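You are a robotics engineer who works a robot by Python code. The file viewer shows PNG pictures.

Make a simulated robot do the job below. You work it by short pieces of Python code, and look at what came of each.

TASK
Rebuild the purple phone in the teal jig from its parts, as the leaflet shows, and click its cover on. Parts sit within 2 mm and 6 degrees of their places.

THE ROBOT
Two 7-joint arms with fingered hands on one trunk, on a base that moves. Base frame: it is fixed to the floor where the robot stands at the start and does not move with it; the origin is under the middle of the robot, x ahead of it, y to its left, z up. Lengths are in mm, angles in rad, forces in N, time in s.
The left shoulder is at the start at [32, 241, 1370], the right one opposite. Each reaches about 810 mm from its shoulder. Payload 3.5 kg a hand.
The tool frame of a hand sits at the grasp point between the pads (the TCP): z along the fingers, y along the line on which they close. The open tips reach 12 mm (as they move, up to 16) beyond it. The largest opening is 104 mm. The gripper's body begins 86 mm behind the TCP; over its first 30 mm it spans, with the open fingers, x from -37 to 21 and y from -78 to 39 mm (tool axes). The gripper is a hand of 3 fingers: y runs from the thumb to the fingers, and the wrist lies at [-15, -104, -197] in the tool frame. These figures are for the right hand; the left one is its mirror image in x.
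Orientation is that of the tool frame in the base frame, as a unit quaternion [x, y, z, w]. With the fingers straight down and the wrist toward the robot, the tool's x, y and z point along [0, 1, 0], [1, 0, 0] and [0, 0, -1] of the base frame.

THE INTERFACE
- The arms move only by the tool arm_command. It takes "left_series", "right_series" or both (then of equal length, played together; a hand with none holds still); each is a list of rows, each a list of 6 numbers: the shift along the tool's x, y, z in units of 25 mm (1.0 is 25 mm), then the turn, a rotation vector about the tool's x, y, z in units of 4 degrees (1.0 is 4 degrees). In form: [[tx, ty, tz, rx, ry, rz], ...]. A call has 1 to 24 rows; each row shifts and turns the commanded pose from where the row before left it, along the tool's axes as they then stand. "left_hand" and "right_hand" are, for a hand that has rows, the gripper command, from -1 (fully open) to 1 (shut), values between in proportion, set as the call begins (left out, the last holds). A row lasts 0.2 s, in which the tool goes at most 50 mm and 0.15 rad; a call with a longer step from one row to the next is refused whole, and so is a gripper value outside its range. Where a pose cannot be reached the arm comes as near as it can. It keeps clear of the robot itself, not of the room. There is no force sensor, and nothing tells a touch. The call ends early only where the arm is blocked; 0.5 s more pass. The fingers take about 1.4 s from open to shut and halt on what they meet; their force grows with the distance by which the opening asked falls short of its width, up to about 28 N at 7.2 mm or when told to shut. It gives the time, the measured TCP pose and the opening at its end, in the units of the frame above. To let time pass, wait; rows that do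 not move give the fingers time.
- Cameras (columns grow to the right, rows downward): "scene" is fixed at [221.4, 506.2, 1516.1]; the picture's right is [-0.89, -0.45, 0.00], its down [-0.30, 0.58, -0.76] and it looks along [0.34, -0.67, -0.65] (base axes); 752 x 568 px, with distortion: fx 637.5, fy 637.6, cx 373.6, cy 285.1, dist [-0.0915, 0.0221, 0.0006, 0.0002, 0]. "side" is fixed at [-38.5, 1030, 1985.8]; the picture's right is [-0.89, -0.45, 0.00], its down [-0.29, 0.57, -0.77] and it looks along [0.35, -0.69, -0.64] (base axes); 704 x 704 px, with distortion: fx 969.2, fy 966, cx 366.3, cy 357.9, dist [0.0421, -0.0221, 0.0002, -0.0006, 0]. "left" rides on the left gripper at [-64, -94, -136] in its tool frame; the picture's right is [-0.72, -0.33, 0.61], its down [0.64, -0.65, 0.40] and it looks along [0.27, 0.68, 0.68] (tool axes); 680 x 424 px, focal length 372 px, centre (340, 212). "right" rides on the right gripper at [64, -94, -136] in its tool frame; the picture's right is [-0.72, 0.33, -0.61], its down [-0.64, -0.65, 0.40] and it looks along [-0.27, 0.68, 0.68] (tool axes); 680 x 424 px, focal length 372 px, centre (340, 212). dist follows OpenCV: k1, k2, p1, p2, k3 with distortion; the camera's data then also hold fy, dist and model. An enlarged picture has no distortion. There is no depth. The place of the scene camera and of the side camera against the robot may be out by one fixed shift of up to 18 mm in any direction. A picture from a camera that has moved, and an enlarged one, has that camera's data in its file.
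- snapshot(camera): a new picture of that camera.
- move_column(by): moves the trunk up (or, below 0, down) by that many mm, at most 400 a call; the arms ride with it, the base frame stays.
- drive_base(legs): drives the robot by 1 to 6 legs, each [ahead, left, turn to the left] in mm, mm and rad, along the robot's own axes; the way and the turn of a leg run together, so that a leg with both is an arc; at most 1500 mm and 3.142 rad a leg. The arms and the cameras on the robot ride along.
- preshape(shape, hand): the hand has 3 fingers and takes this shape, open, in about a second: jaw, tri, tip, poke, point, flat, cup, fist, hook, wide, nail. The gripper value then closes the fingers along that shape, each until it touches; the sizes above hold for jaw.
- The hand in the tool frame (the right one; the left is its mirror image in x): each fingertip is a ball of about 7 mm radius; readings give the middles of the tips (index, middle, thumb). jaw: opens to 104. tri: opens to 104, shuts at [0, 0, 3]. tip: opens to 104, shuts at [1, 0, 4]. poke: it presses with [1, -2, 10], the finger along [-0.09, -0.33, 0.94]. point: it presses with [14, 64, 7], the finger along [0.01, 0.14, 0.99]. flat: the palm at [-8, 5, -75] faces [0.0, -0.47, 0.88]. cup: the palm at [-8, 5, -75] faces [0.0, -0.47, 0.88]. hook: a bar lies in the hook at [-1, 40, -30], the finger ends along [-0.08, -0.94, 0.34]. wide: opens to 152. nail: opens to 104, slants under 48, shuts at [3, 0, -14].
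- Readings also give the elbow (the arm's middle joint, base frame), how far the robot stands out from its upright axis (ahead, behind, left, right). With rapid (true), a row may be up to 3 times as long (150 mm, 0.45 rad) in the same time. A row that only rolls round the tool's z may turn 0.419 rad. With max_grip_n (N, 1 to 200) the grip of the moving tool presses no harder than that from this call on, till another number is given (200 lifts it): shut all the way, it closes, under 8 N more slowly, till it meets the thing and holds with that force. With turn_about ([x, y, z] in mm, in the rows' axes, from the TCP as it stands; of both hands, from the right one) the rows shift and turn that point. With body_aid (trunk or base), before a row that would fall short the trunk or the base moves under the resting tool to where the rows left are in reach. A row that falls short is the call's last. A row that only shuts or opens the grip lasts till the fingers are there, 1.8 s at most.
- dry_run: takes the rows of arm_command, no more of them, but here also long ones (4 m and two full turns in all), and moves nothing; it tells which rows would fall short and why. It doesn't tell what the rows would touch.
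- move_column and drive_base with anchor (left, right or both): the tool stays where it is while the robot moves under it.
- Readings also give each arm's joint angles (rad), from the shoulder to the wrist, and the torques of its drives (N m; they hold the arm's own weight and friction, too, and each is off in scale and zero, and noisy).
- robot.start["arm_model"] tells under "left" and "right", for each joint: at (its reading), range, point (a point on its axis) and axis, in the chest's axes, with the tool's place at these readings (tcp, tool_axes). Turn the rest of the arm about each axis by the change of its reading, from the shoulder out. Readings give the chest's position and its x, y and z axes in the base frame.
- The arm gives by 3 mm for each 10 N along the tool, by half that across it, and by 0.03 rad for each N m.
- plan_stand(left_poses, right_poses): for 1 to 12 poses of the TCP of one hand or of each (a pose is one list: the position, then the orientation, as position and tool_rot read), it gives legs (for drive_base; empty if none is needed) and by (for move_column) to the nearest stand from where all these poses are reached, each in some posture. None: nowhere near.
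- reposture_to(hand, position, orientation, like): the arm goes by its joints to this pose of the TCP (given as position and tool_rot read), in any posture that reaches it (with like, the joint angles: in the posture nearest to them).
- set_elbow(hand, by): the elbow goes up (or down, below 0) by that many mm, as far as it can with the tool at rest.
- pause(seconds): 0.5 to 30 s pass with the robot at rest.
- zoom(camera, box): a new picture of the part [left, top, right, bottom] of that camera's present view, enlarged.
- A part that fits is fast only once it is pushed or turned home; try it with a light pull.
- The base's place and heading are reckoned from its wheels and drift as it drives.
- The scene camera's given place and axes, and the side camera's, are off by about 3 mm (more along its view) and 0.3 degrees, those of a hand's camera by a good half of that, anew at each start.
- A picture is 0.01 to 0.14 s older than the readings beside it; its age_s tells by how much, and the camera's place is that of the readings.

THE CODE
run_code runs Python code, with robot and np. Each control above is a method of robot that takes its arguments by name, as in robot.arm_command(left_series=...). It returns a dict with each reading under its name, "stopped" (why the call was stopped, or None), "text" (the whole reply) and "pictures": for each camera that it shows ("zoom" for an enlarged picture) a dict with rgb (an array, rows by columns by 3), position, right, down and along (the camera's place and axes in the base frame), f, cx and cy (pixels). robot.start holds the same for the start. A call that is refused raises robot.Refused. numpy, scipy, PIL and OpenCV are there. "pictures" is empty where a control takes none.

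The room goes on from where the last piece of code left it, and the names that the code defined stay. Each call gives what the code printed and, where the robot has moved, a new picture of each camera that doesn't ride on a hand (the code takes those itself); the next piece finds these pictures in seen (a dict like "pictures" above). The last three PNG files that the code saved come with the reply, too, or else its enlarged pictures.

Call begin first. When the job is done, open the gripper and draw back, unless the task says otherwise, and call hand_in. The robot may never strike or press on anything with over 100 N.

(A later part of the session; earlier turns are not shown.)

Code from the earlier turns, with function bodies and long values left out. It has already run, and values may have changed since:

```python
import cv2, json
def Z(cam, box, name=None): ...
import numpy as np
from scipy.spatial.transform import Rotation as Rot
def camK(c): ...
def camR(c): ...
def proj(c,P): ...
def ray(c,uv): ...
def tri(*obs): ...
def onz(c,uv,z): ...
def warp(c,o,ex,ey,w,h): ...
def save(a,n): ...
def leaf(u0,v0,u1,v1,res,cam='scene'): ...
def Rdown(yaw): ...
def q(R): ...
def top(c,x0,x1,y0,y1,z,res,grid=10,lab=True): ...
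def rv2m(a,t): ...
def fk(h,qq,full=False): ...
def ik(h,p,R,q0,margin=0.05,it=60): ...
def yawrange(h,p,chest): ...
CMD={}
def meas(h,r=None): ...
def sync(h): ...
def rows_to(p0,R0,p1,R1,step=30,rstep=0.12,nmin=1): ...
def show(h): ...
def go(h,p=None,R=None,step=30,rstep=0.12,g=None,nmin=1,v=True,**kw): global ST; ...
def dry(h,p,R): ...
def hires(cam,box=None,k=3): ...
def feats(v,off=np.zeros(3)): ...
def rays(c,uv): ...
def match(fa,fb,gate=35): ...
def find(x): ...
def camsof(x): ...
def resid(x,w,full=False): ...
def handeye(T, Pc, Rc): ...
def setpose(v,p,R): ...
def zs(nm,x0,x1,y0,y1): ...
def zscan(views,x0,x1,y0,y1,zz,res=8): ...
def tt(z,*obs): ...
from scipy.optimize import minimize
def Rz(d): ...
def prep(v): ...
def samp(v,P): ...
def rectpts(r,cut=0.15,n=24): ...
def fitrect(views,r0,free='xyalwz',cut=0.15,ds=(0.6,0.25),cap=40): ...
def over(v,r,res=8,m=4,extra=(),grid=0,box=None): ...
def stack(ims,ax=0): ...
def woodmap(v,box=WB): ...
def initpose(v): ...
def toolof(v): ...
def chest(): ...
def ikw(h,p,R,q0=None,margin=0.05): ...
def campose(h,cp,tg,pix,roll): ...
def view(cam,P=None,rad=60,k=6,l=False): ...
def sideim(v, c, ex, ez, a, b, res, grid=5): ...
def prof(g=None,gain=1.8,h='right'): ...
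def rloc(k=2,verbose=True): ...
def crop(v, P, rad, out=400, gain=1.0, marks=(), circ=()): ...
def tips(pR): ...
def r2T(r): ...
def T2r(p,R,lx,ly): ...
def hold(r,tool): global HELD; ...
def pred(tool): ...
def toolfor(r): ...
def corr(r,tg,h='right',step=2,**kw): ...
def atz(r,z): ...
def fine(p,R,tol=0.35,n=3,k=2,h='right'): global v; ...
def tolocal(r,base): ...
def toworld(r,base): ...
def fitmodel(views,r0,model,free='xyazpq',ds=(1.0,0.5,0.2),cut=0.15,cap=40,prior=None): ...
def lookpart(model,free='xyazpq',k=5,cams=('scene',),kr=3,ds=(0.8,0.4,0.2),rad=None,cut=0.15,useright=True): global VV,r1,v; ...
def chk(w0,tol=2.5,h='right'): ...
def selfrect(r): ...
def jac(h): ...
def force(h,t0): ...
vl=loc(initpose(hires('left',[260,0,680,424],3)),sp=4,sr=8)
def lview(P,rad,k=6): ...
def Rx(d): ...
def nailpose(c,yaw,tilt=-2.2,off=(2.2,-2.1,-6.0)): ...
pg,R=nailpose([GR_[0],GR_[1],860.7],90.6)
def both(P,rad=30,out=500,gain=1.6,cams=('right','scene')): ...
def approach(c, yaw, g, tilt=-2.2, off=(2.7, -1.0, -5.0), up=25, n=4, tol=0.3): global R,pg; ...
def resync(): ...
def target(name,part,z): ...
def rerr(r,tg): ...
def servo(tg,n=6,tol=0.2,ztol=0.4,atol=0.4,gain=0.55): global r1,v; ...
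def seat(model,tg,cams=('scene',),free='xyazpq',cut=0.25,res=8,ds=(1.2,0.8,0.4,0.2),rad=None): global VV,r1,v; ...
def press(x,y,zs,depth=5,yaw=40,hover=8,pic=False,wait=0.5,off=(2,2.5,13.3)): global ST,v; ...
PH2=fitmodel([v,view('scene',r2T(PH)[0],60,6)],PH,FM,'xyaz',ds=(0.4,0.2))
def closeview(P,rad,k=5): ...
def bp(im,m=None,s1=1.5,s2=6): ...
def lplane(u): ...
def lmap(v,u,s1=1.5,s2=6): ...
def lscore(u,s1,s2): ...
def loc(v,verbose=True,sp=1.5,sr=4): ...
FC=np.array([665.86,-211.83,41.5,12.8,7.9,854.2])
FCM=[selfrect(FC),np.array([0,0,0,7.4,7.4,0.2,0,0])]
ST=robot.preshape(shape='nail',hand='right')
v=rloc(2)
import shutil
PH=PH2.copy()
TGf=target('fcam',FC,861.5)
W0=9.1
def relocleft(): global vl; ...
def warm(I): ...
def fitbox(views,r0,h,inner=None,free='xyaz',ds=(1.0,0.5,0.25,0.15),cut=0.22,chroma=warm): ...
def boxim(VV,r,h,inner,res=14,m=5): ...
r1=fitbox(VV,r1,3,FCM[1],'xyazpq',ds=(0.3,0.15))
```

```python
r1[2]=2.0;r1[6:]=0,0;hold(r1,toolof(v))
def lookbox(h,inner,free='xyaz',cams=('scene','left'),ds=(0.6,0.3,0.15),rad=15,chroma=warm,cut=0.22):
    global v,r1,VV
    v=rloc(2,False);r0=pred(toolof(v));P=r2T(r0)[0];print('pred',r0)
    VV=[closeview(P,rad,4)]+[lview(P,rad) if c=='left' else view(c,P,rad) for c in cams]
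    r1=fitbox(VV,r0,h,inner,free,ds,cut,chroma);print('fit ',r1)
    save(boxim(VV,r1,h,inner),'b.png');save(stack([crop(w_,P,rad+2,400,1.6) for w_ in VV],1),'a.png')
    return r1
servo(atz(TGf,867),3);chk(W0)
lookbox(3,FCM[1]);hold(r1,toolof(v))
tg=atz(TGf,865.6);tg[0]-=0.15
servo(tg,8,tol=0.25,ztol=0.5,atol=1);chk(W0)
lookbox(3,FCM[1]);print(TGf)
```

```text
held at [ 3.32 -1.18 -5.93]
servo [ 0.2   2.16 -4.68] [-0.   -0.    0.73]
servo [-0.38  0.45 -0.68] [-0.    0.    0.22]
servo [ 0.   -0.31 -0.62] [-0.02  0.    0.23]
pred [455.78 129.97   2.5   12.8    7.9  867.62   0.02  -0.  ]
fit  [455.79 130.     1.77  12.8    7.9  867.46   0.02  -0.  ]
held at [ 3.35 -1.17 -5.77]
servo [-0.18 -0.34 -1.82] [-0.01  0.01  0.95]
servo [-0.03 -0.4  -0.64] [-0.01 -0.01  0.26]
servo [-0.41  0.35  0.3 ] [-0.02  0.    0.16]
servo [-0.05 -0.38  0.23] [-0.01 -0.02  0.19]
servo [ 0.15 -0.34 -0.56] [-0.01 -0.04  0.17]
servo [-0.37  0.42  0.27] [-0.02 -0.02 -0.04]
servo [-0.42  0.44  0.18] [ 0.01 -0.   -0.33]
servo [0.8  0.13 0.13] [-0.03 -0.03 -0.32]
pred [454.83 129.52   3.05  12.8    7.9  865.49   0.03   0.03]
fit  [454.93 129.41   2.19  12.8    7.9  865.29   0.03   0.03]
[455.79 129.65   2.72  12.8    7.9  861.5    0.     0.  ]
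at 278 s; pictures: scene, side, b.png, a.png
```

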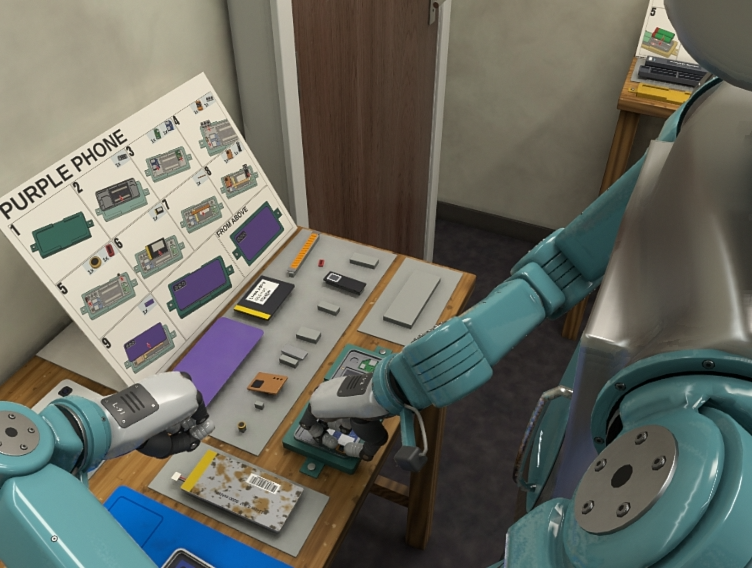

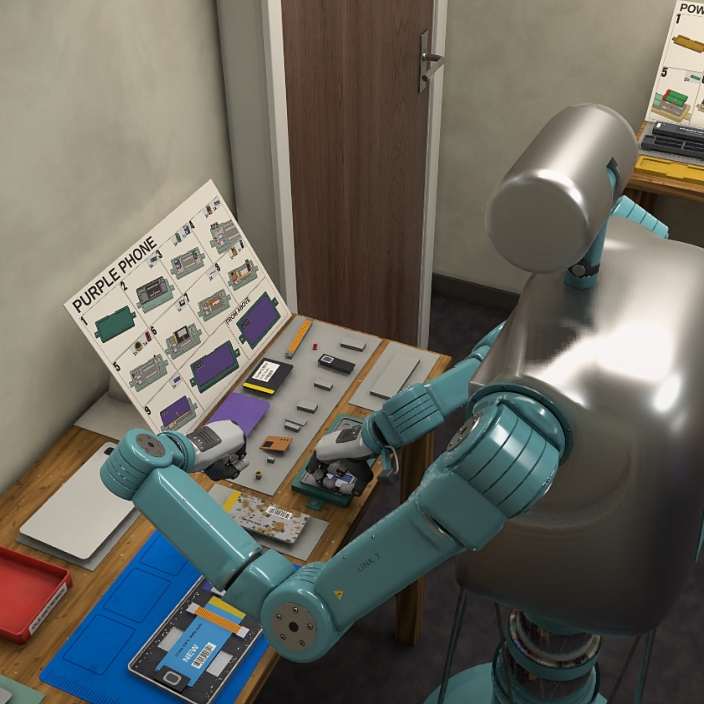

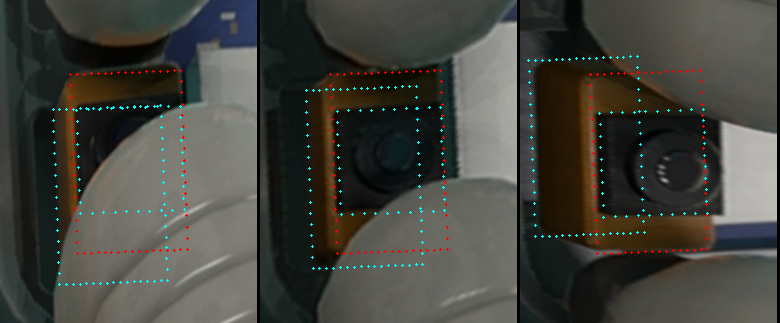

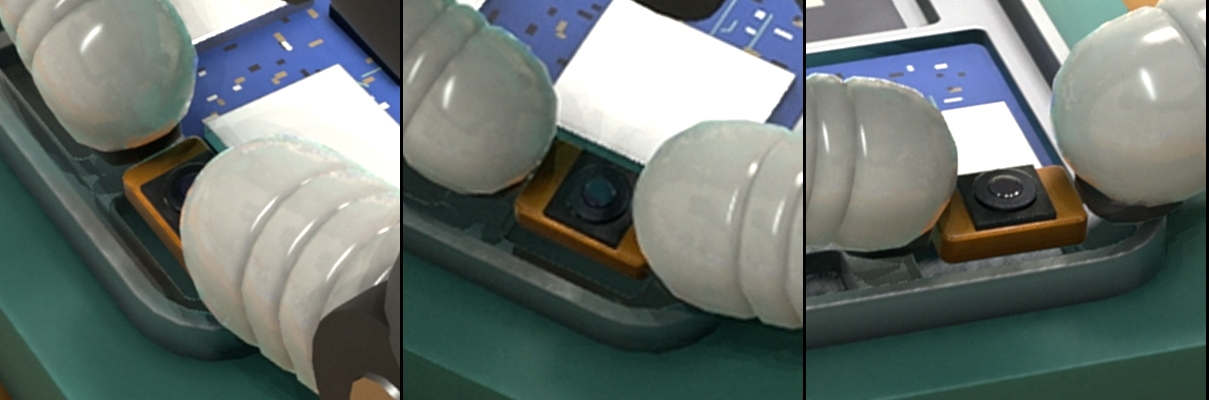

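```python
_lc=[None]
def lview(P,rad,k=6):
    if _lc[0]!=ST['clock']: relocleft();_lc[0]=ST['clock']
    w_=view('left',P,rad,k);setpose(w_,vl['position'],camR(vl));return w_
def servo(tg,n=6,tol=0.25,ztol=0.5,atol=0.5,gain=0.5):
    global v,r1
    for i in range(n):
        v=rloc(2,False);r1=pred(toolof(v));e,a=rerr(r1,tg);print('servo',e,a)
        if (np.abs(e[:2]).max()<tol and abs(e[2])<ztol and abs(a[2])<atol and np.abs(a[:2]).max()<1.2): return True
        if i==n-1:break
        e=np.sign(e)*np.maximum(np.abs(e)*gain,np.abs(e)-0.45);a=np.sign(a)*np.maximum(np.abs(a)-0.3,0)
        if i>2: a=a+np.random.uniform(-0.12,0.12,3)
        p,R_=r2T(r1);pc,Rc=CMD['right'];dR=Rot.from_rotvec(a,degrees=True).as_matrix()
        go('right',p+e+dR@(pc-p),dR@Rc,step=2,v=False)
    return False
lookbox(3,FCM[1]);hold(r1,toolof(v))
ok=servo(tg,14,tol=0.25,ztol=0.5,atol=1);chk(W0)
lookbox(3,FCM[1]);print(TGf,ok)
```

```text
pred [454.83 129.53   3.05  12.8    7.9  865.5    0.02   0.03]
loc left [(20000, 0.79)] [ 0.33 -2.74 -4.95 -3.22  2.54  3.88]
fit  [454.97 129.39   2.01  12.8    7.9  865.24   0.02   0.03]
held at [ 3.21 -1.05 -5.51]
servo [0.65 0.28 0.4 ] [-0.03 -0.03  0.7 ]
servo [0.82 0.2  0.39] [-0.02 -0.04  0.71]
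servo [ 0.95 -0.01  0.34] [-0.03 -0.05  0.48]
servo [ 0.02 -0.21  0.31] [ 0.01 -0.05  0.2 ]
pred [455.62 129.86   2.52  12.8    7.9  865.29  -0.01   0.05]
loc left [(20000, 0.79)] [ 0.28 -2.81 -4.89 -2.99  2.27  3.89]
fit  [455.54 129.85   2.88  12.8    7.9  865.28  -0.01   0.05]
[455.79 129.65   2.72  12.8    7.9  861.5    0.     0.  ] True
at 279 s; pictures: scene, side, b.png, a.png
```

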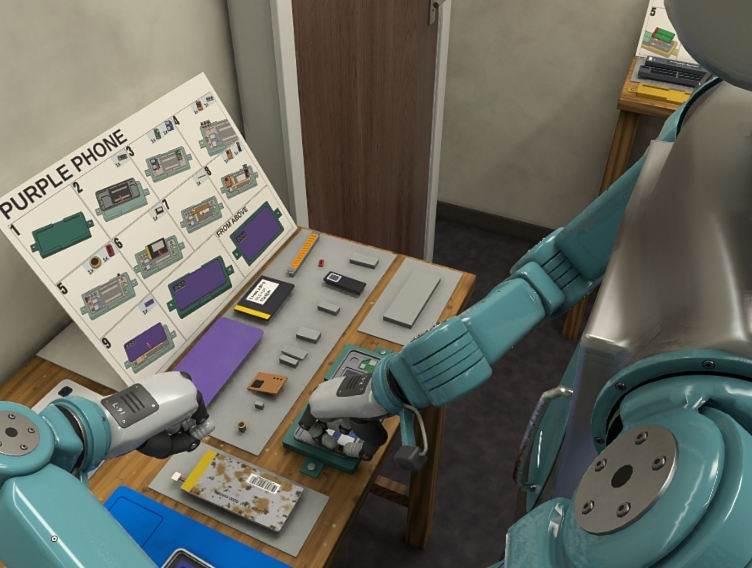

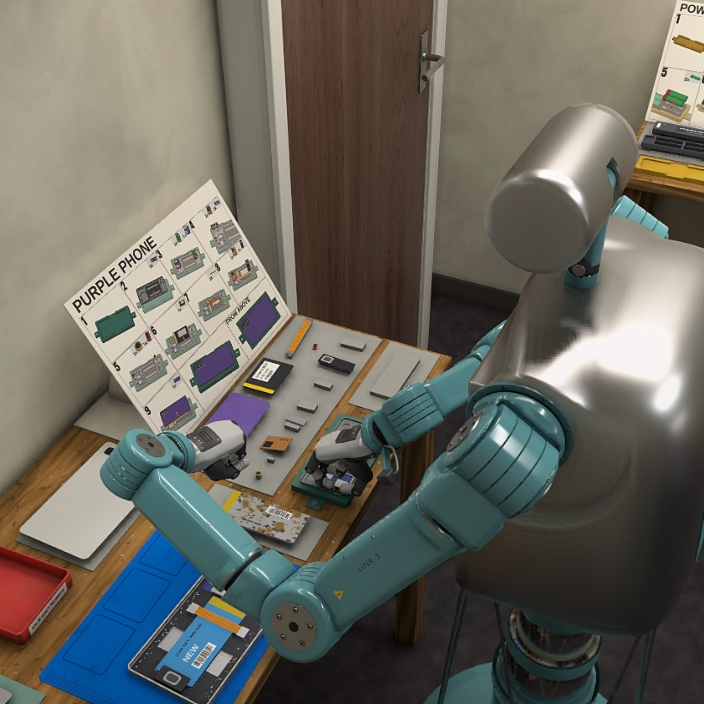

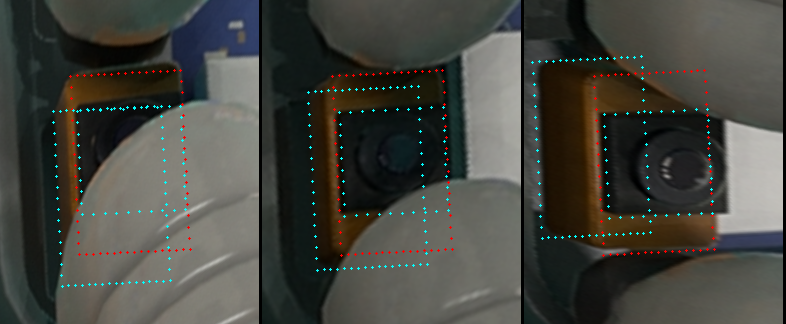

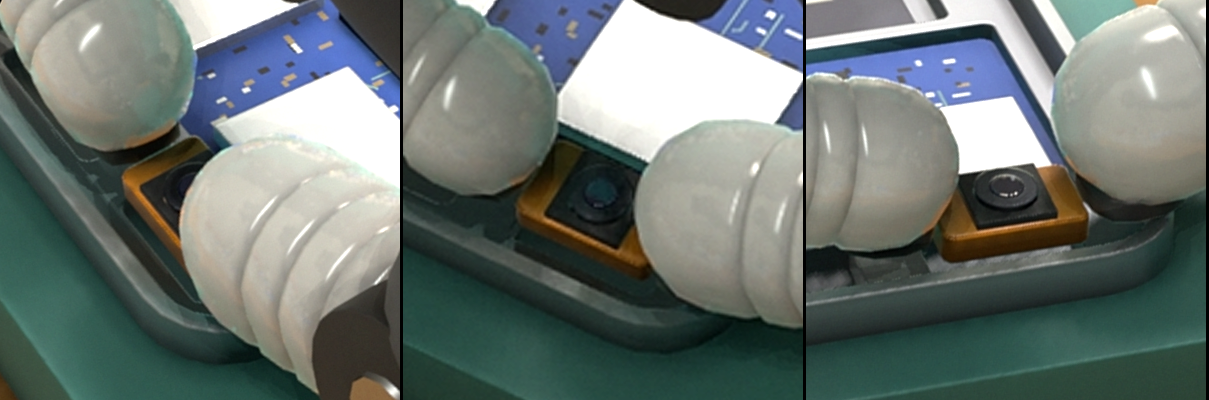

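```python
go('right',g=0.72,nmin=3)
go('right',CMD['right'][0]+[0,0,22],step=4)
def seatbox(tg,h,inner,free='xyazpq',chroma=warm,rad=15,cut=0.22):
    global v,r1,VV
    v=rloc(2,False);resync();P=r2T(tg)[0]
    VV=[closeview(P,rad,4),view('scene',P,rad),lview(P,rad)]
    r1=fitbox(VV,tg,h,inner,free,(0.8,0.4,0.2),cut,chroma);print('seat',r1,'\n  tg',tg)
    save(boxim(VV,r1,h,inner),'b.png');save(stack([crop(w_,P,rad+2,400,1.6) for w_ in VV],1),'a.png')
seatbox(TGf,0.5,FCM[1])
```

```text
right p [458.  128.8 860. ] err [0.12 0.52 1.42] rerr [ 0.54 -0.23 -0.5 ] w 14.2 elb [299.1, -162.4, 984.6] chz 1251.7 stop None
right p [458.7 126.7 882.8] err [ 0.82 -1.58  2.22] rerr [ 0.55 -0.39 -0.58] w 14.3 elb [307.3, -158.7, 990.4] chz 1252.7 stop None
loc left [(20000, 0.79)] [ 0.25 -2.71 -4.9  -3.11  2.26  3.94]
seat [455.56 129.99   4.44  12.8    7.9  861.31  -2.17  -3.64] 
  tg [455.79 129.65   2.72  12.8    7.9  861.5    0.     0.  ]
at 282 s; pictures: scene, side, b.png, a.png
```

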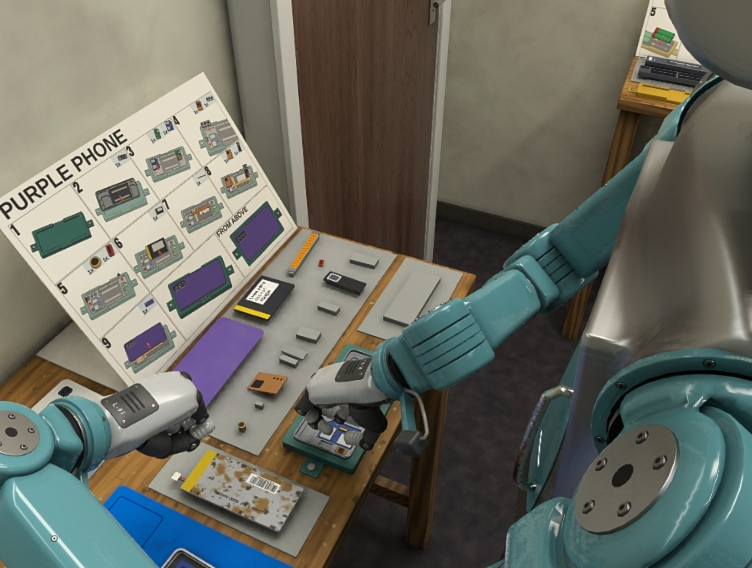

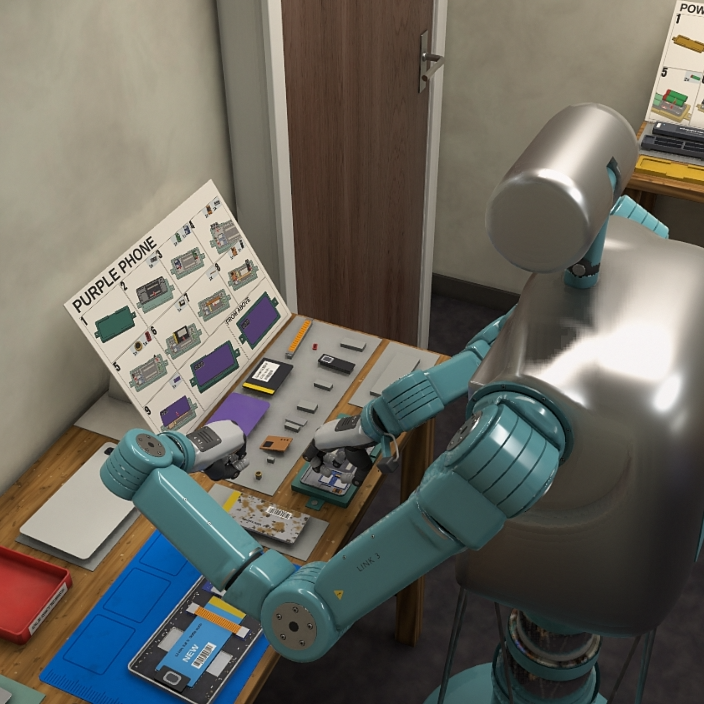

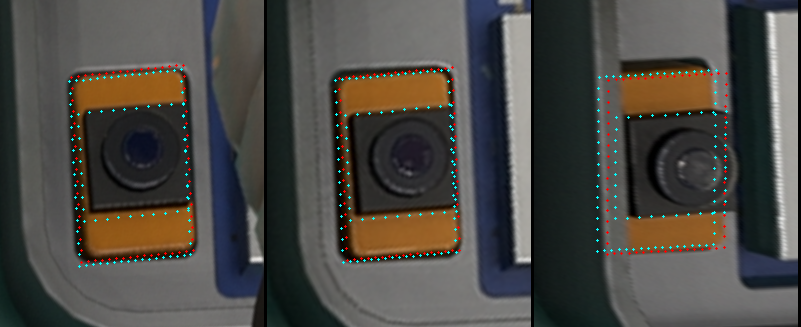

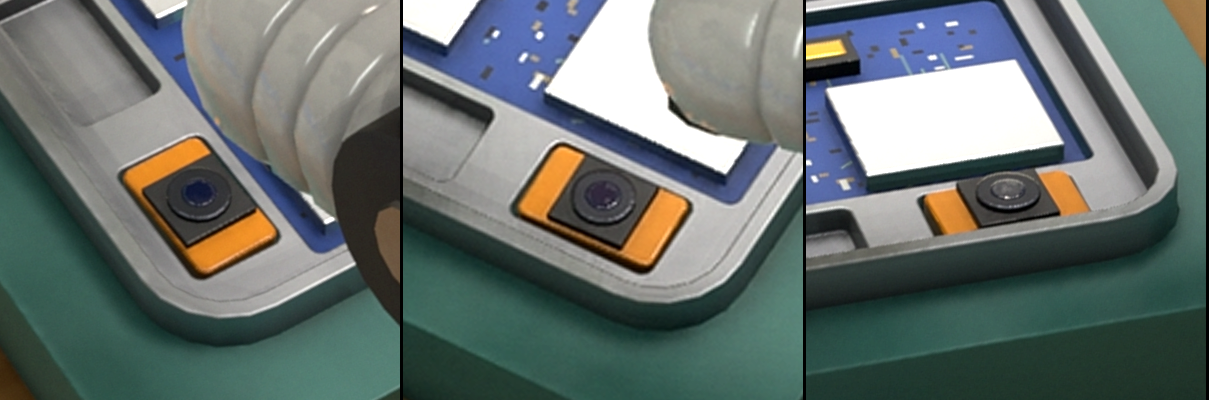

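```python
FCs=r1.copy()
go('right',CMD['right'][0]+[0,0,20],step=10,v=False)
go('right',[575,-40,900],Rdown(10),step=20,v=False)
v=rloc(3);c1=closeview([595,10,855],45,4);v1=v
go('right',[630,-30,900],Rdown(90),step=20,v=False)
v=rloc(3);c2=closeview([595,10,855],45,4);v2=v;resync()
go('right',[560,-200,930],Rdown(45),step=20,v=False)
c3=view('scene',[595,10,855],45);SC2=view('scene',[560,-130,860],110,5)
V3=[c1,c2,c3]
save(stack([top(w_,570,620,-5,45,856,8,5) for w_ in V3],1),'a.png')
save(stack([crop(w_,[595,16,854],25,400,1.5) for w_ in V3],1),'b.png')
save(top(SC2,440,650,-260,10,860.3,3.5,10),'c.png')
```

```text
loc right [(9229, 0.93), (6000, 0.98)] [-0.15  0.19  0.65  0.19  0.54 -1.31]
true tool [575.31 -39.12 899.68] vs cmd [ 0.31  0.88 -0.32] rot [-0.21 -0.23  0.06]
loc right [(20000, 0.93)] [ 0.06  0.12 -0.18  0.89  0.32 -2.39]
true tool [630.65 -27.52 901.49] vs cmd [0.65 2.48 1.49] rot [0.28 0.02 0.44]
at 291 s; pictures: scene, side, a.png, b.png, c.png
```

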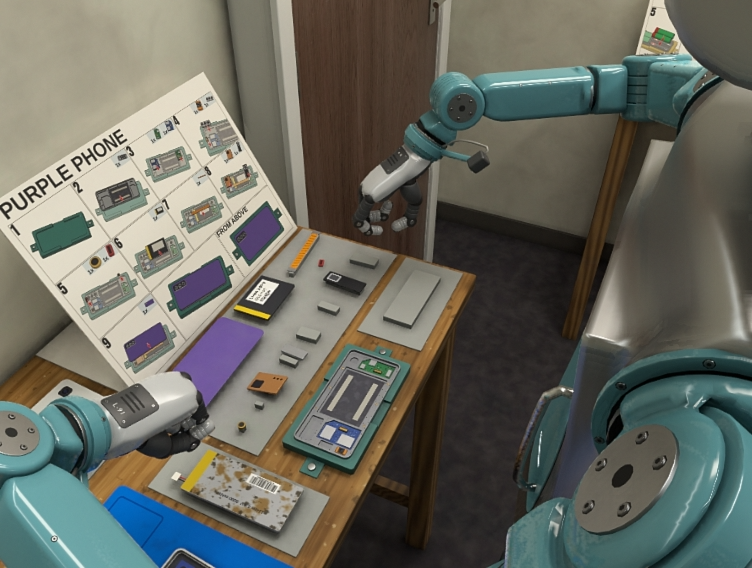

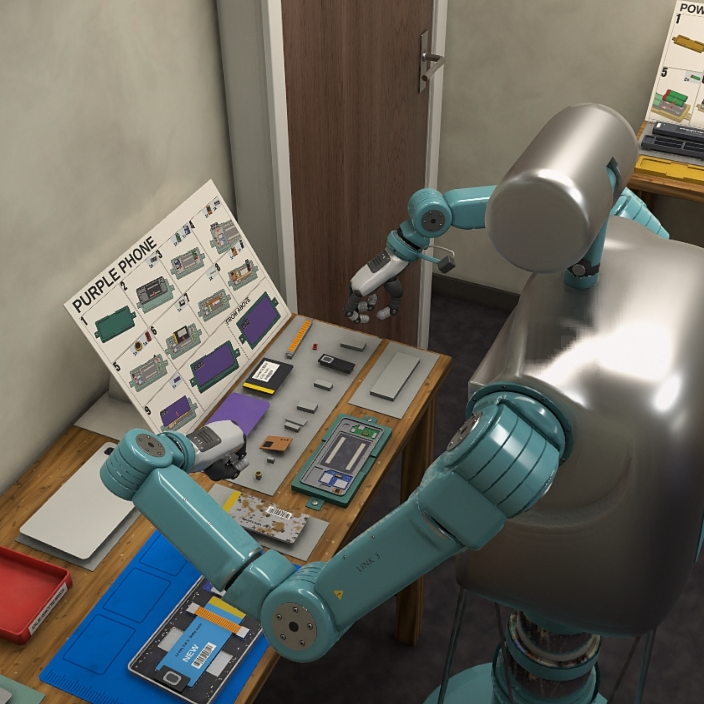

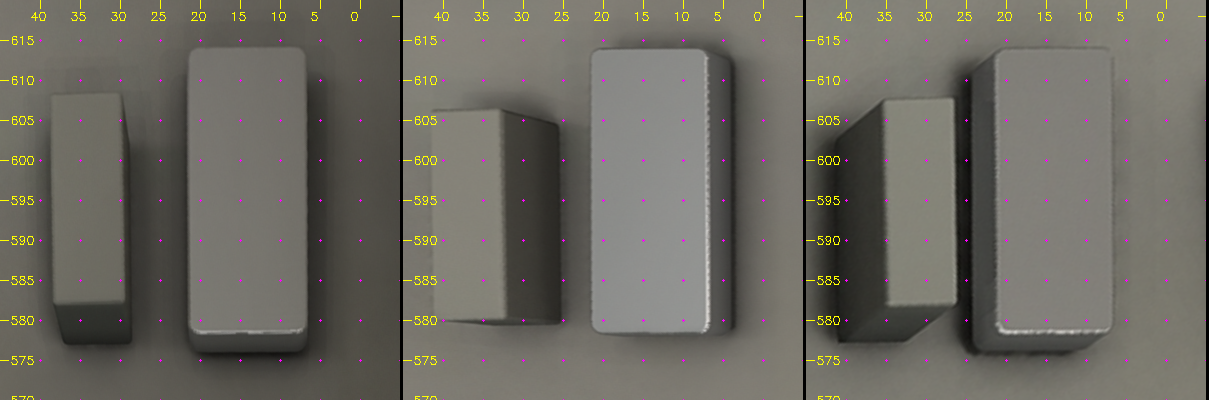

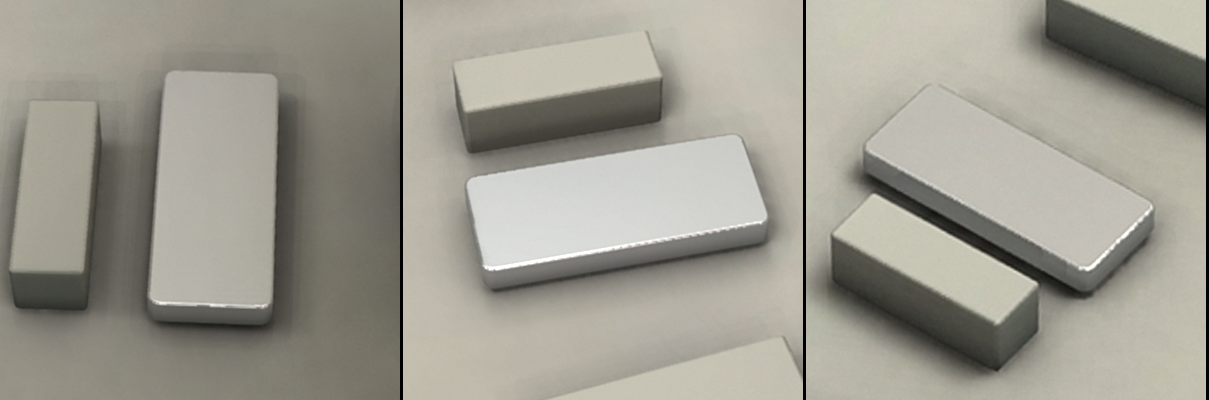

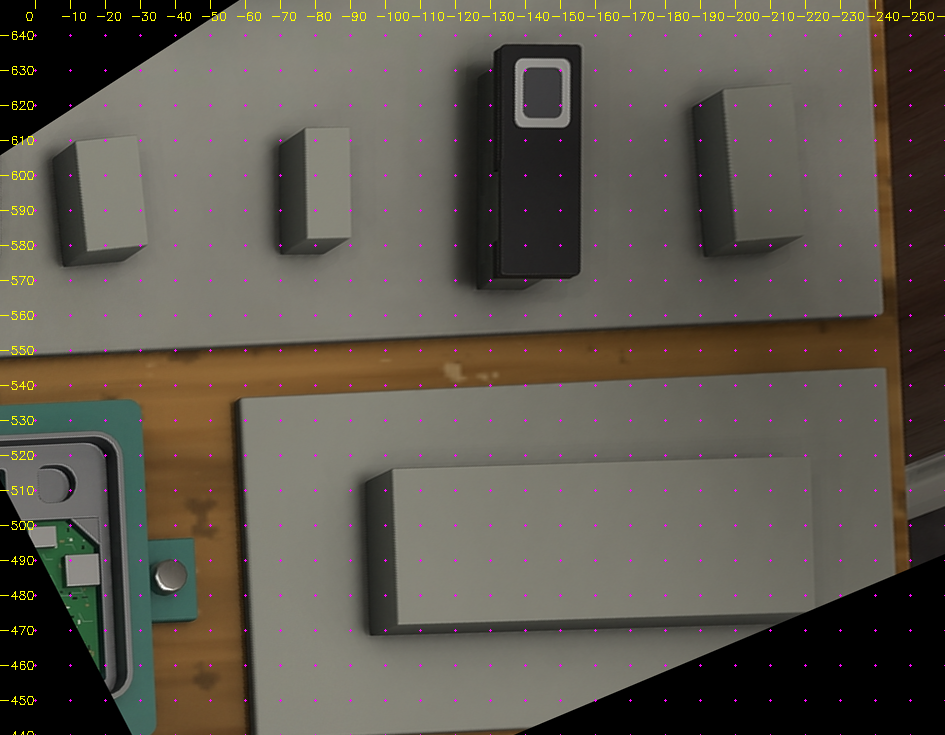

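```python
TC=fitrect(V3,[596.2,14.1,0,35.6,14.6,856.1],ds=(0.4,0.2));print(TC)
def Ry(d): return Rot.from_euler('y',d,degrees=True).as_matrix()
def ikpath(h,poses,q0=None):
    qq=np.array(ST[h+'_joint angles'] if q0 is None else q0);p0,R0=CMD[h]
    for p,R in poses:
        p=np.array(p,float);a=Rot.from_matrix(R0.T@R).as_rotvec();n=max(2,int(np.linalg.norm(a)/0.15)+1);okk=True
        for t in np.linspace(0,1,n+1)[1:]:
            qq,ok,P=ikw(h,p0+(p-p0)*t,R0@Rot.from_rotvec(a*t).as_matrix(),qq);okk&=ok
        print(p,okk,ok,qq,'elbow',P[3],'wrist',P[5]);p0,R0=p,R
ikpath('right',[([595,-21,900],Rdown(90)),([595,-21,900],Rdown(90)@Ry(-55)),([595,-21,863],Rdown(90)@Ry(-55)),([496,-130,900],Rdown(45)),([496,-130,900],Rdown(0)@Ry(70)),([496,-130,869],Rdown(0)@Ry(70))])
```

```text
[596.15  14.12   0.3   35.54  14.69 856.02]
[595. -21. 900.] True True [ 1.02  0.53 -1.02  1.38  1.52 -1.23 -0.97] elbow [ 377.61 -281.47 1098.1 ] wrist [ 609.96 -125.46 1097.23]
[595. -21. 900.] True True [ 0.52  0.76 -0.95  1.97  0.4  -0.52 -0.75] elbow [ 263.9  -340.6  1043.41] wrist [ 442.04 -125.48 1025.46]
[595. -21. 863.] True True [ 0.48  0.72 -0.97  1.86  0.36 -0.43 -0.77] elbow [ 257.28 -331.16 1031.79] wrist [ 442.04 -125.46  988.44]
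[ 496. -130.  900.] True True [ 0.33  0.98 -0.55  2.15  0.97 -1.04 -0.01] elbow [ 218.02 -393.34 1082.14] wrist [ 432.79 -214.52 1097.21]
[ 496. -130.  900.] True True [-0.16  0.77 -0.12  1.74  2.09 -0.67 -0.2 ] elbow [ 125.15 -357.46 1030.71] wrist [ 391.55 -320.53  953.26]
[ 496. -130.  869.] True True [-0.12  0.69 -0.13  1.62  2.1  -0.72 -0.3 ] elbow [ 128.49 -340.62 1015.67] wrist [ 391.56 -320.51  922.28]
at 291 s; pictures: none, as the robot has not moved
```

```python
def fine(p,R,tol=0.35,n=3,k=2,h='right',ztol=None):
    global v
    ztol=ztol or tol
    for i in range(n):
        v=rloc(k,False);pt,Rt=toolof(v);e=np.array(p)-pt;a=np.degrees(Rot.from_matrix(R@Rt.T).as_rotvec())
        print('fine err',e,a)
        if (np.abs(e[:2]).max()<tol and abs(e[2])<ztol) or i==n-1: break
        e=np.sign(e)*np.maximum(np.abs(e)*0.55,np.abs(e)-0.4);a=np.sign(a)*np.maximum(np.abs(a)-0.3,0)
        go(h,CMD[h][0]+e,Rot.from_rotvec(a,degrees=True).as_matrix()@CMD[h][1],v=False)
def approach(c,yaw,g,tilt=-2.2,off=(2.7,-1.0,-5.0),up=25,n=5,tol=0.5,ztol=0.3):
    global pg,R
    pg,R=nailpose(c,yaw,tilt,off)
    go('right',pg+[0,0,up],R,step=20,g=g,v=False)
    go('right',pg+[0,0,8],R,step=6,v=False)
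    fine(pg+[0,0,7],R,n=2,tol=0.6)
    go('right',CMD['right'][0]+[0,0,-6.2],step=2,v=False)
    fine(pg,R,n=n,tol=tol,ztol=ztol)
    show('right');print(ST['right_fingertips'])
approach([TC[0],TC[1],853.3],TC[2]+1.0,0.25,off=(2.4,-0.8,-5.0),up=35)
hold(TC,toolof(v))
go('right',g=1,nmin=2,max_grip_n=5);print(ST['right_fingertips']);W0=ST['right_grip_width'];chk(30)
go('right',CMD['right'][0]+[0,0,8],step=2);chk(30)
TCM=[selfrect(TC)]
r1=lookpart(TCM,'xyaz',k=6,cut=0.2,ds=(0.6,0.3,0.15));hold(r1,toolof(v));resync()
both(r2T(r1)[0],28,400,cams=('right','scene'))
save(stack([over(w_,r1,8,5) for w_ in VV],1),'b.png')
```

```text
fine err [0.01 1.11 0.9 ] [0.39 0.06 0.07]
fine err [0.62 0.08 0.57] [0.42 0.05 0.07]
fine err [ 0.93  1.63 -1.48] [ 0.51 -0.06  0.12]
fine err [ 0.26 -0.08 -0.51] [ 0.37 -0.05  0.07]
fine err [0.07 0.03 0.73] [0.36 0.06 0.09]
fine err [ 0.02 -0.03  1.02] [0.26 0.09 0.05]
fine err [ 0.2  -0.27 -0.38] [ 0.38 -0.    0.08]
right p [598.8  11.7 847.8] err [ 0.87 -1.93 -2.48] rerr [-0.69 -0.15 -0.09] w 37.5 elb [327.3, -232.3, 1020.0] chz 1252.7 stop None
[[1.3, 26.3, -13.0], [-8.6, -4.0, -47.2], [0.9, -26.4, -14.9]]
held at [ 2.08 -0.52 -7.34]
right p [598.1  12.4 847.4] err [ 0.17 -1.23 -2.88] rerr [-0.69 -0.15 -0.09] w 29.0 elb [327.3, -232.3, 1020.0] chz 1252.7 stop None
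[[1.4, 22.6, -13.2], [-9.0, -3.6, -52.5], [2.2, -23.9, -14.7]]
right p [599.1  12.8 855.9] err [ 1.17 -0.83 -2.38] rerr [-0.85 -0.15 -0.01] w 29.1 elb [329.3, -233.5, 1020.5] chz 1252.7 stop None
loc right [(3818, 0.87), (3948, 0.98)] [-0.94 -0.85  1.38  2.1   0.65 -0.32]
true tool [598.05  12.19 857.08] vs cmd [ 0.12 -1.44 -1.21] rot [-0.73 -0.12 -0.03]
pred [597.19  14.29   0.35  35.54  14.69 864.38   0.07  -0.12]
fit  [598.97  14.83  -0.1   35.54  14.69 863.81   0.07  -0.12]
held at [ 2.58  1.25 -6.7 ]
at 301 s; pictures: scene, side, a.png, b.png
```

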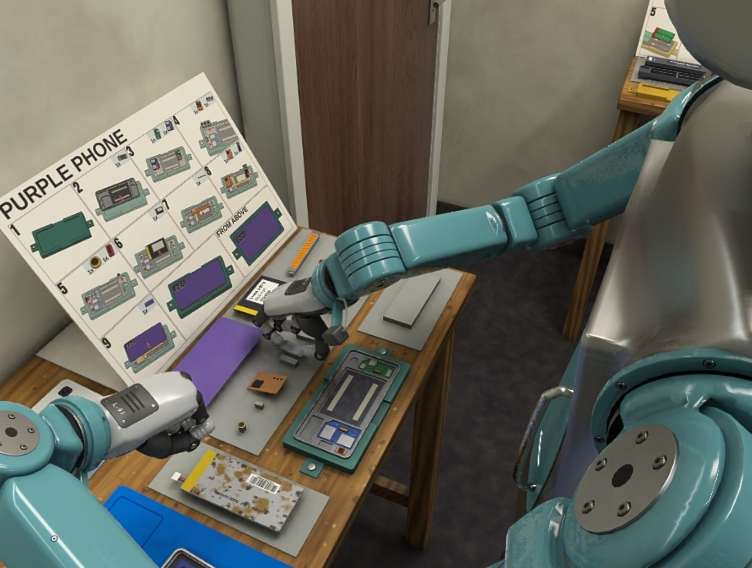

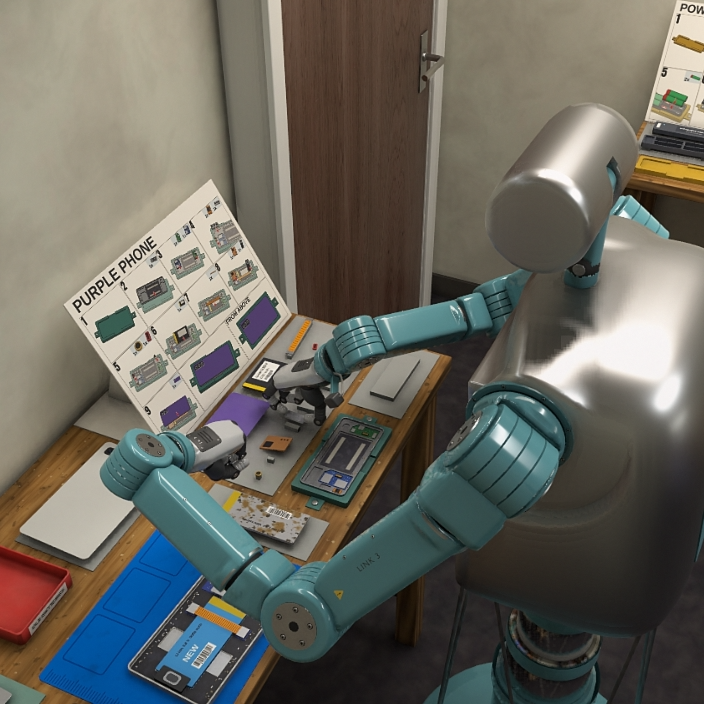

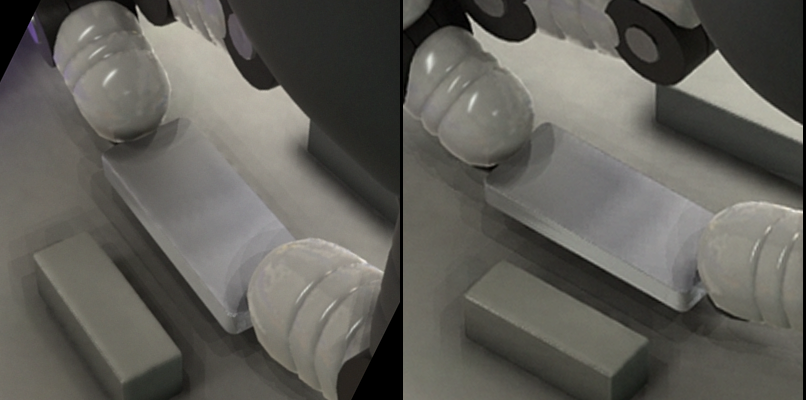

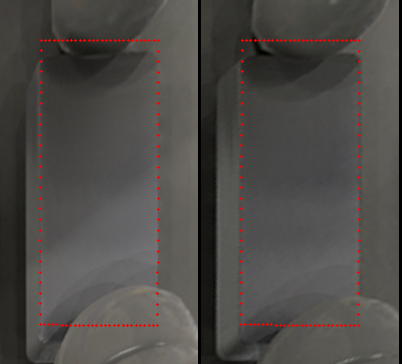

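```python
r1[0]=597.2;hold(r1,toolof(v))
RB=fitrect([SC2,v2,v1],[595.3,-21.5,5.8,31.5,17.5,860.3],'xyalw',ds=(0.6,0.3));print(RB)
T2=np.array([RB[0],RB[1],90,TC[3],TC[4],865.2,0,0])
go('right',CMD['right'][0]+[0,0,16],step=4,v=False);chk(29)
go('right',*toolfor(atz(T2,880)),step=10,rstep=0.08,v=False);chk(29)
go('right',*toolfor(atz(T2,870)),step=3,v=False);chk(29)
servo(atz(T2,865.5),5,tol=0.6,ztol=0.4,atol=1)
go('right',g=0.25,nmin=3)
go('right',CMD['right'][0]+[0,0,30],step=5,v=False)
go('right',CMD['right'][0]+[25,-20,10],step=10,v=False)
seat(TCM,T2,('scene',),'xyaz',0.2,ds=(0.8,0.4,0.2));resync()
```

```text
held at [ 2.62 -0.52 -6.77]
[594.94 -22.07   6.01  31.43  17.89 860.3 ]
servo [-0.6  -0.41 -4.07] [-0.2  -0.09  0.15]
servo [ 0.63 -0.96 -0.97] [-0.15 -0.11  0.11]
servo [-0.46 -0.48 -0.62] [-0.18 -0.15  0.13]
servo [-0.59 -0.64 -0.58] [-0.18 -0.2   0.13]
servo [ 0.2  -0.5   0.15] [-0.25 -0.14  0.12]
right p [596.4 -20.3 858.7] err [-0.67  2.2   0.17] rerr [ 0.28 -0.16 -0.14] w 40.3 elb [378.6, -275.3, 1092.4] chz 1252.8 stop None
seat [594.23 -21.97  89.75  35.54  14.69 864.97   0.     0.  ] 
  tg [594.94 -22.07  90.    35.54  14.69 865.2    0.     0.  ]
at 314 s; pictures: scene, side, b.png, a.png
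```

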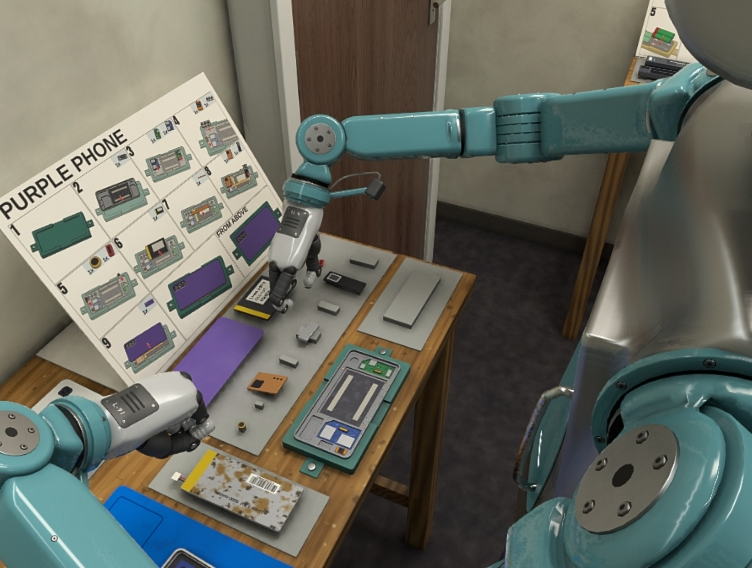

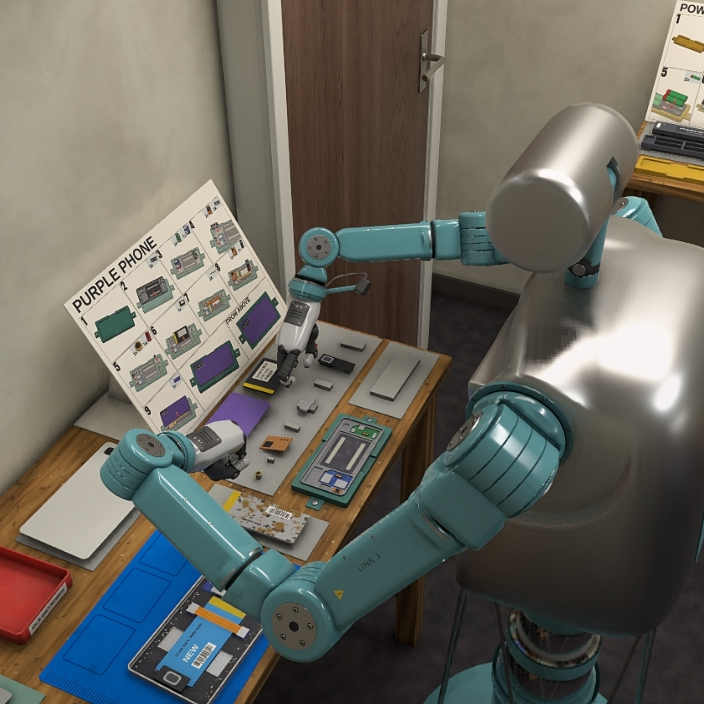

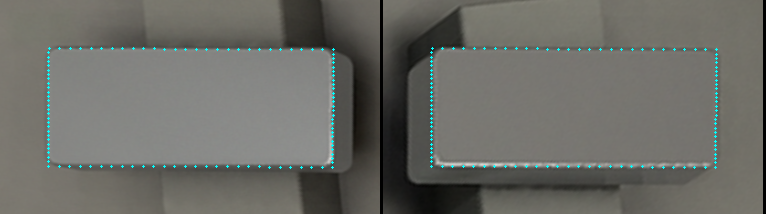

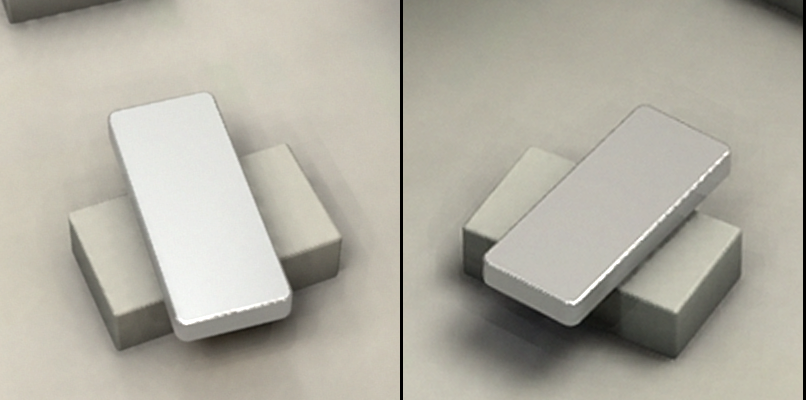

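```python
T2=r1.copy()
ST=robot.preshape(shape='tip',hand='right')
go('right',[595,-22,915],Rdown(90),g=0.1,nmin=6,v=False)
R1=Rdown(90)@Ry(-55)
go('right',None,R1,rstep=0.1)
BOFF=np.array([0,-0.8,5.0])
pg=np.array([T2[0],T2[1],863.05])-R1@BOFF
go('right',pg+[0,0,14],R1,step=6)
v=rloc(3);resync();print(ST['right_fingertips'])
T=toolof(v)[0]+(np.array(ST['right_fingertips'])+[0,0,1.5])@toolof(v)[1].T;print(T)
P=r2T(T2)[0]+[0,0,6]
VV=[closeview(P,40,3),view('scene',P,40),lview(P,40)]
save(stack([crop(w_,P,38,500,1.6,circ=T[[0,2]]) for w_ in VV],1),'a.png')
save(cv2.resize(v['rgb'],None,fx=0.45,fy=0.45),'b.png')
```

```text
right p [593.8 -24.2 915.6] err [-1.2 -2.2  0.6] rerr [-0.05 -0.03 -0.15] w 47.0 elb [275.3, -351.4, 1060.0] chz 1252.5 stop None
right p [589.  -22.6 881.3] err [-1.14 -1.43  1.38] rerr [-0.1  -0.03 -0.05] w 47.0 elb [263.5, -340.2, 1047.0] chz 1252.5 stop None
loc right [(20000, 0.3)] [-2.07  1.65 -1.39  4.6   1.44 -8.87]
true tool [587.73 -22.16 880.13] vs cmd [-2.41 -0.99  0.22] rot [ 0.16  0.06 -0.56]
[[0.3, 30.7, 4.0], [-8.9, -4.0, -46.7], [1.1, -31.4, 2.6]]
[[592.36   8.5  876.81]
 [555.8  -25.94 913.37]
 [590.15 -53.58 876.79]]
loc left [(20000, 0.8)] [-0.3  -2.55 -5.37 -3.85  0.58  5.08]
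at 321 s; pictures: scene, side, a.png, b.png
```

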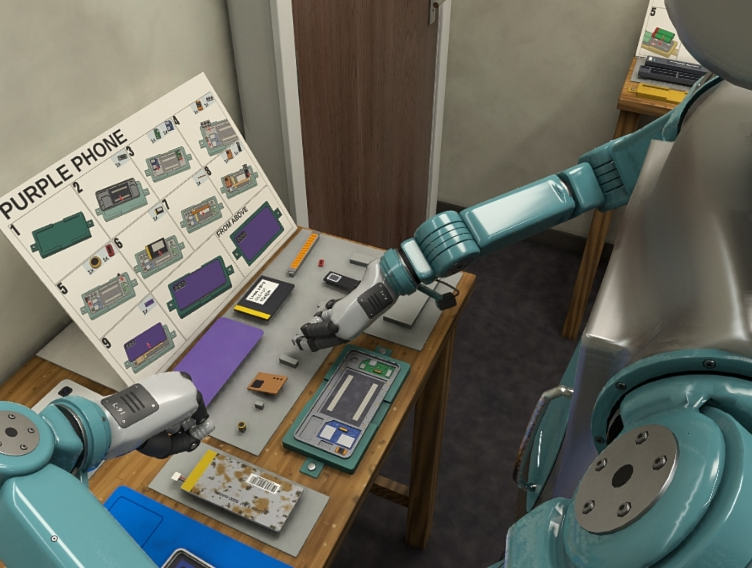

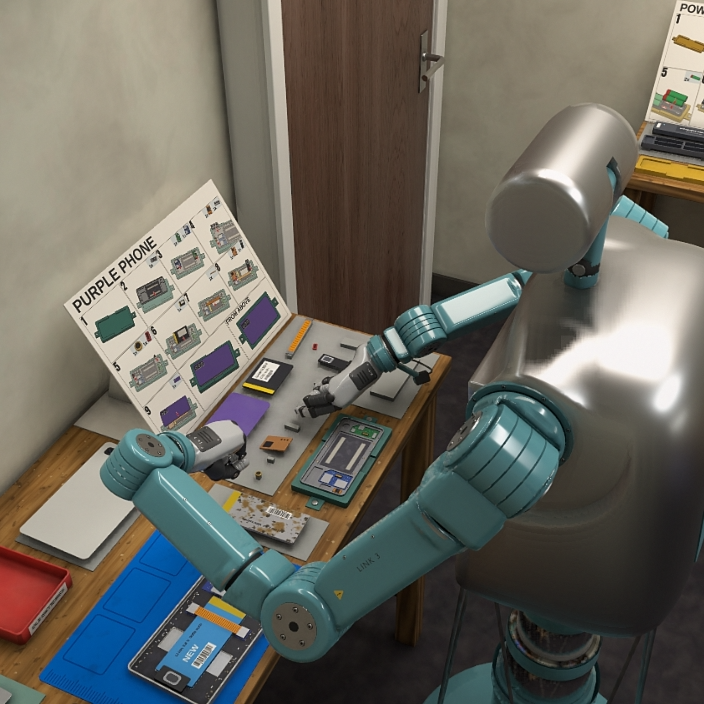

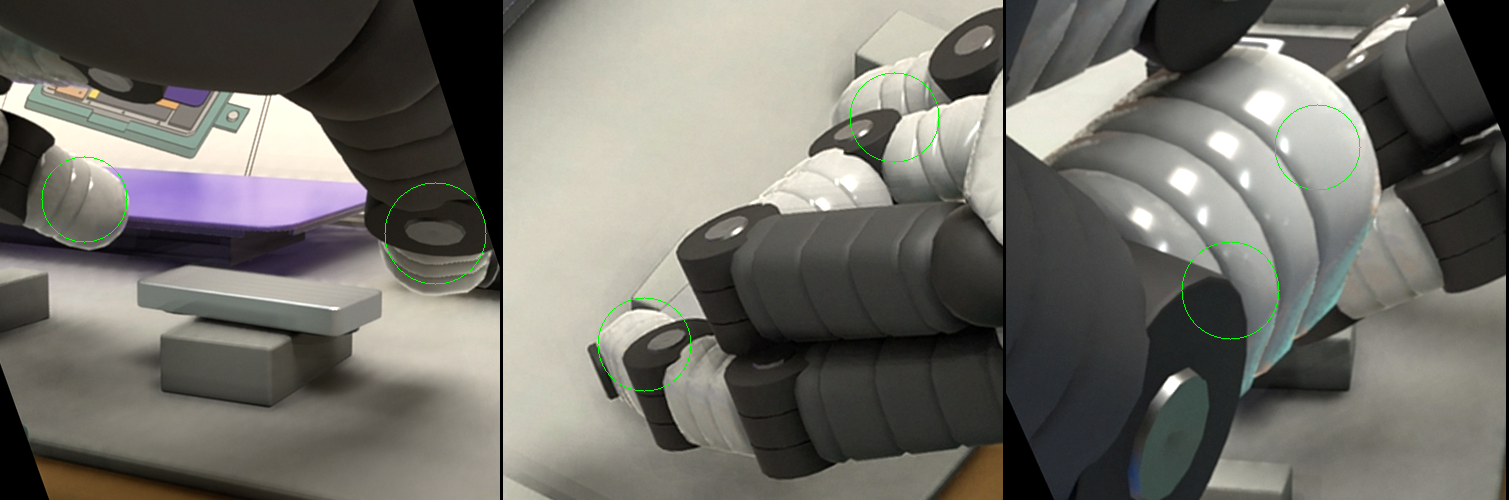

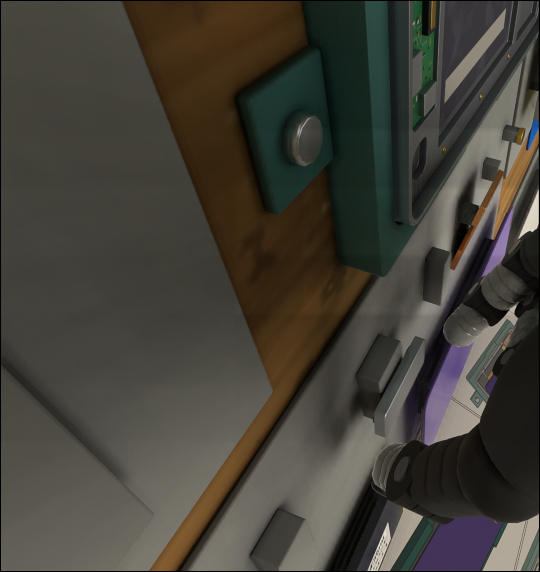

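```python
sync('right')
go('right',pg+[0,0,1],R1,step=3,g=0.18)
def boxpts(r,h):
    return np.r_[rectpts(r,0,30)[0].reshape(-1,3),rectpts(toworld(np.array([0,0,0,r[3],r[4],-h,0,0]),r),0,30)[0].reshape(-1,3)]
def rel():
    global VV
    P=r2T(T2)[0]-[0,0,2];p,R=meas('right');T=p+(np.array(ST['right_fingertips'])+[0,0,1.5])@R.T;print(T[[0,2]])
    VV=[view('right',P,42,3),view('scene',P,40)]
    save(stack([crop(w_,P,36,720,1.6,marks=boxpts(T2,3.9),circ=T[[0,2]])[130:590] for w_ in VV],1),'a.png')
rel()
```

```text
right p [590.  -19.8 864.6] err [-0.14  1.37 -2.32] rerr [-0.05  0.23 -0.15] w 43.6 elb [266.7, -335.5, 1041.3] chz 1252.5 stop None
[[594.92   7.78 861.03]
 [593.61 -48.61 862.39]]
at 322 s; pictures: scene, side, a.png
```

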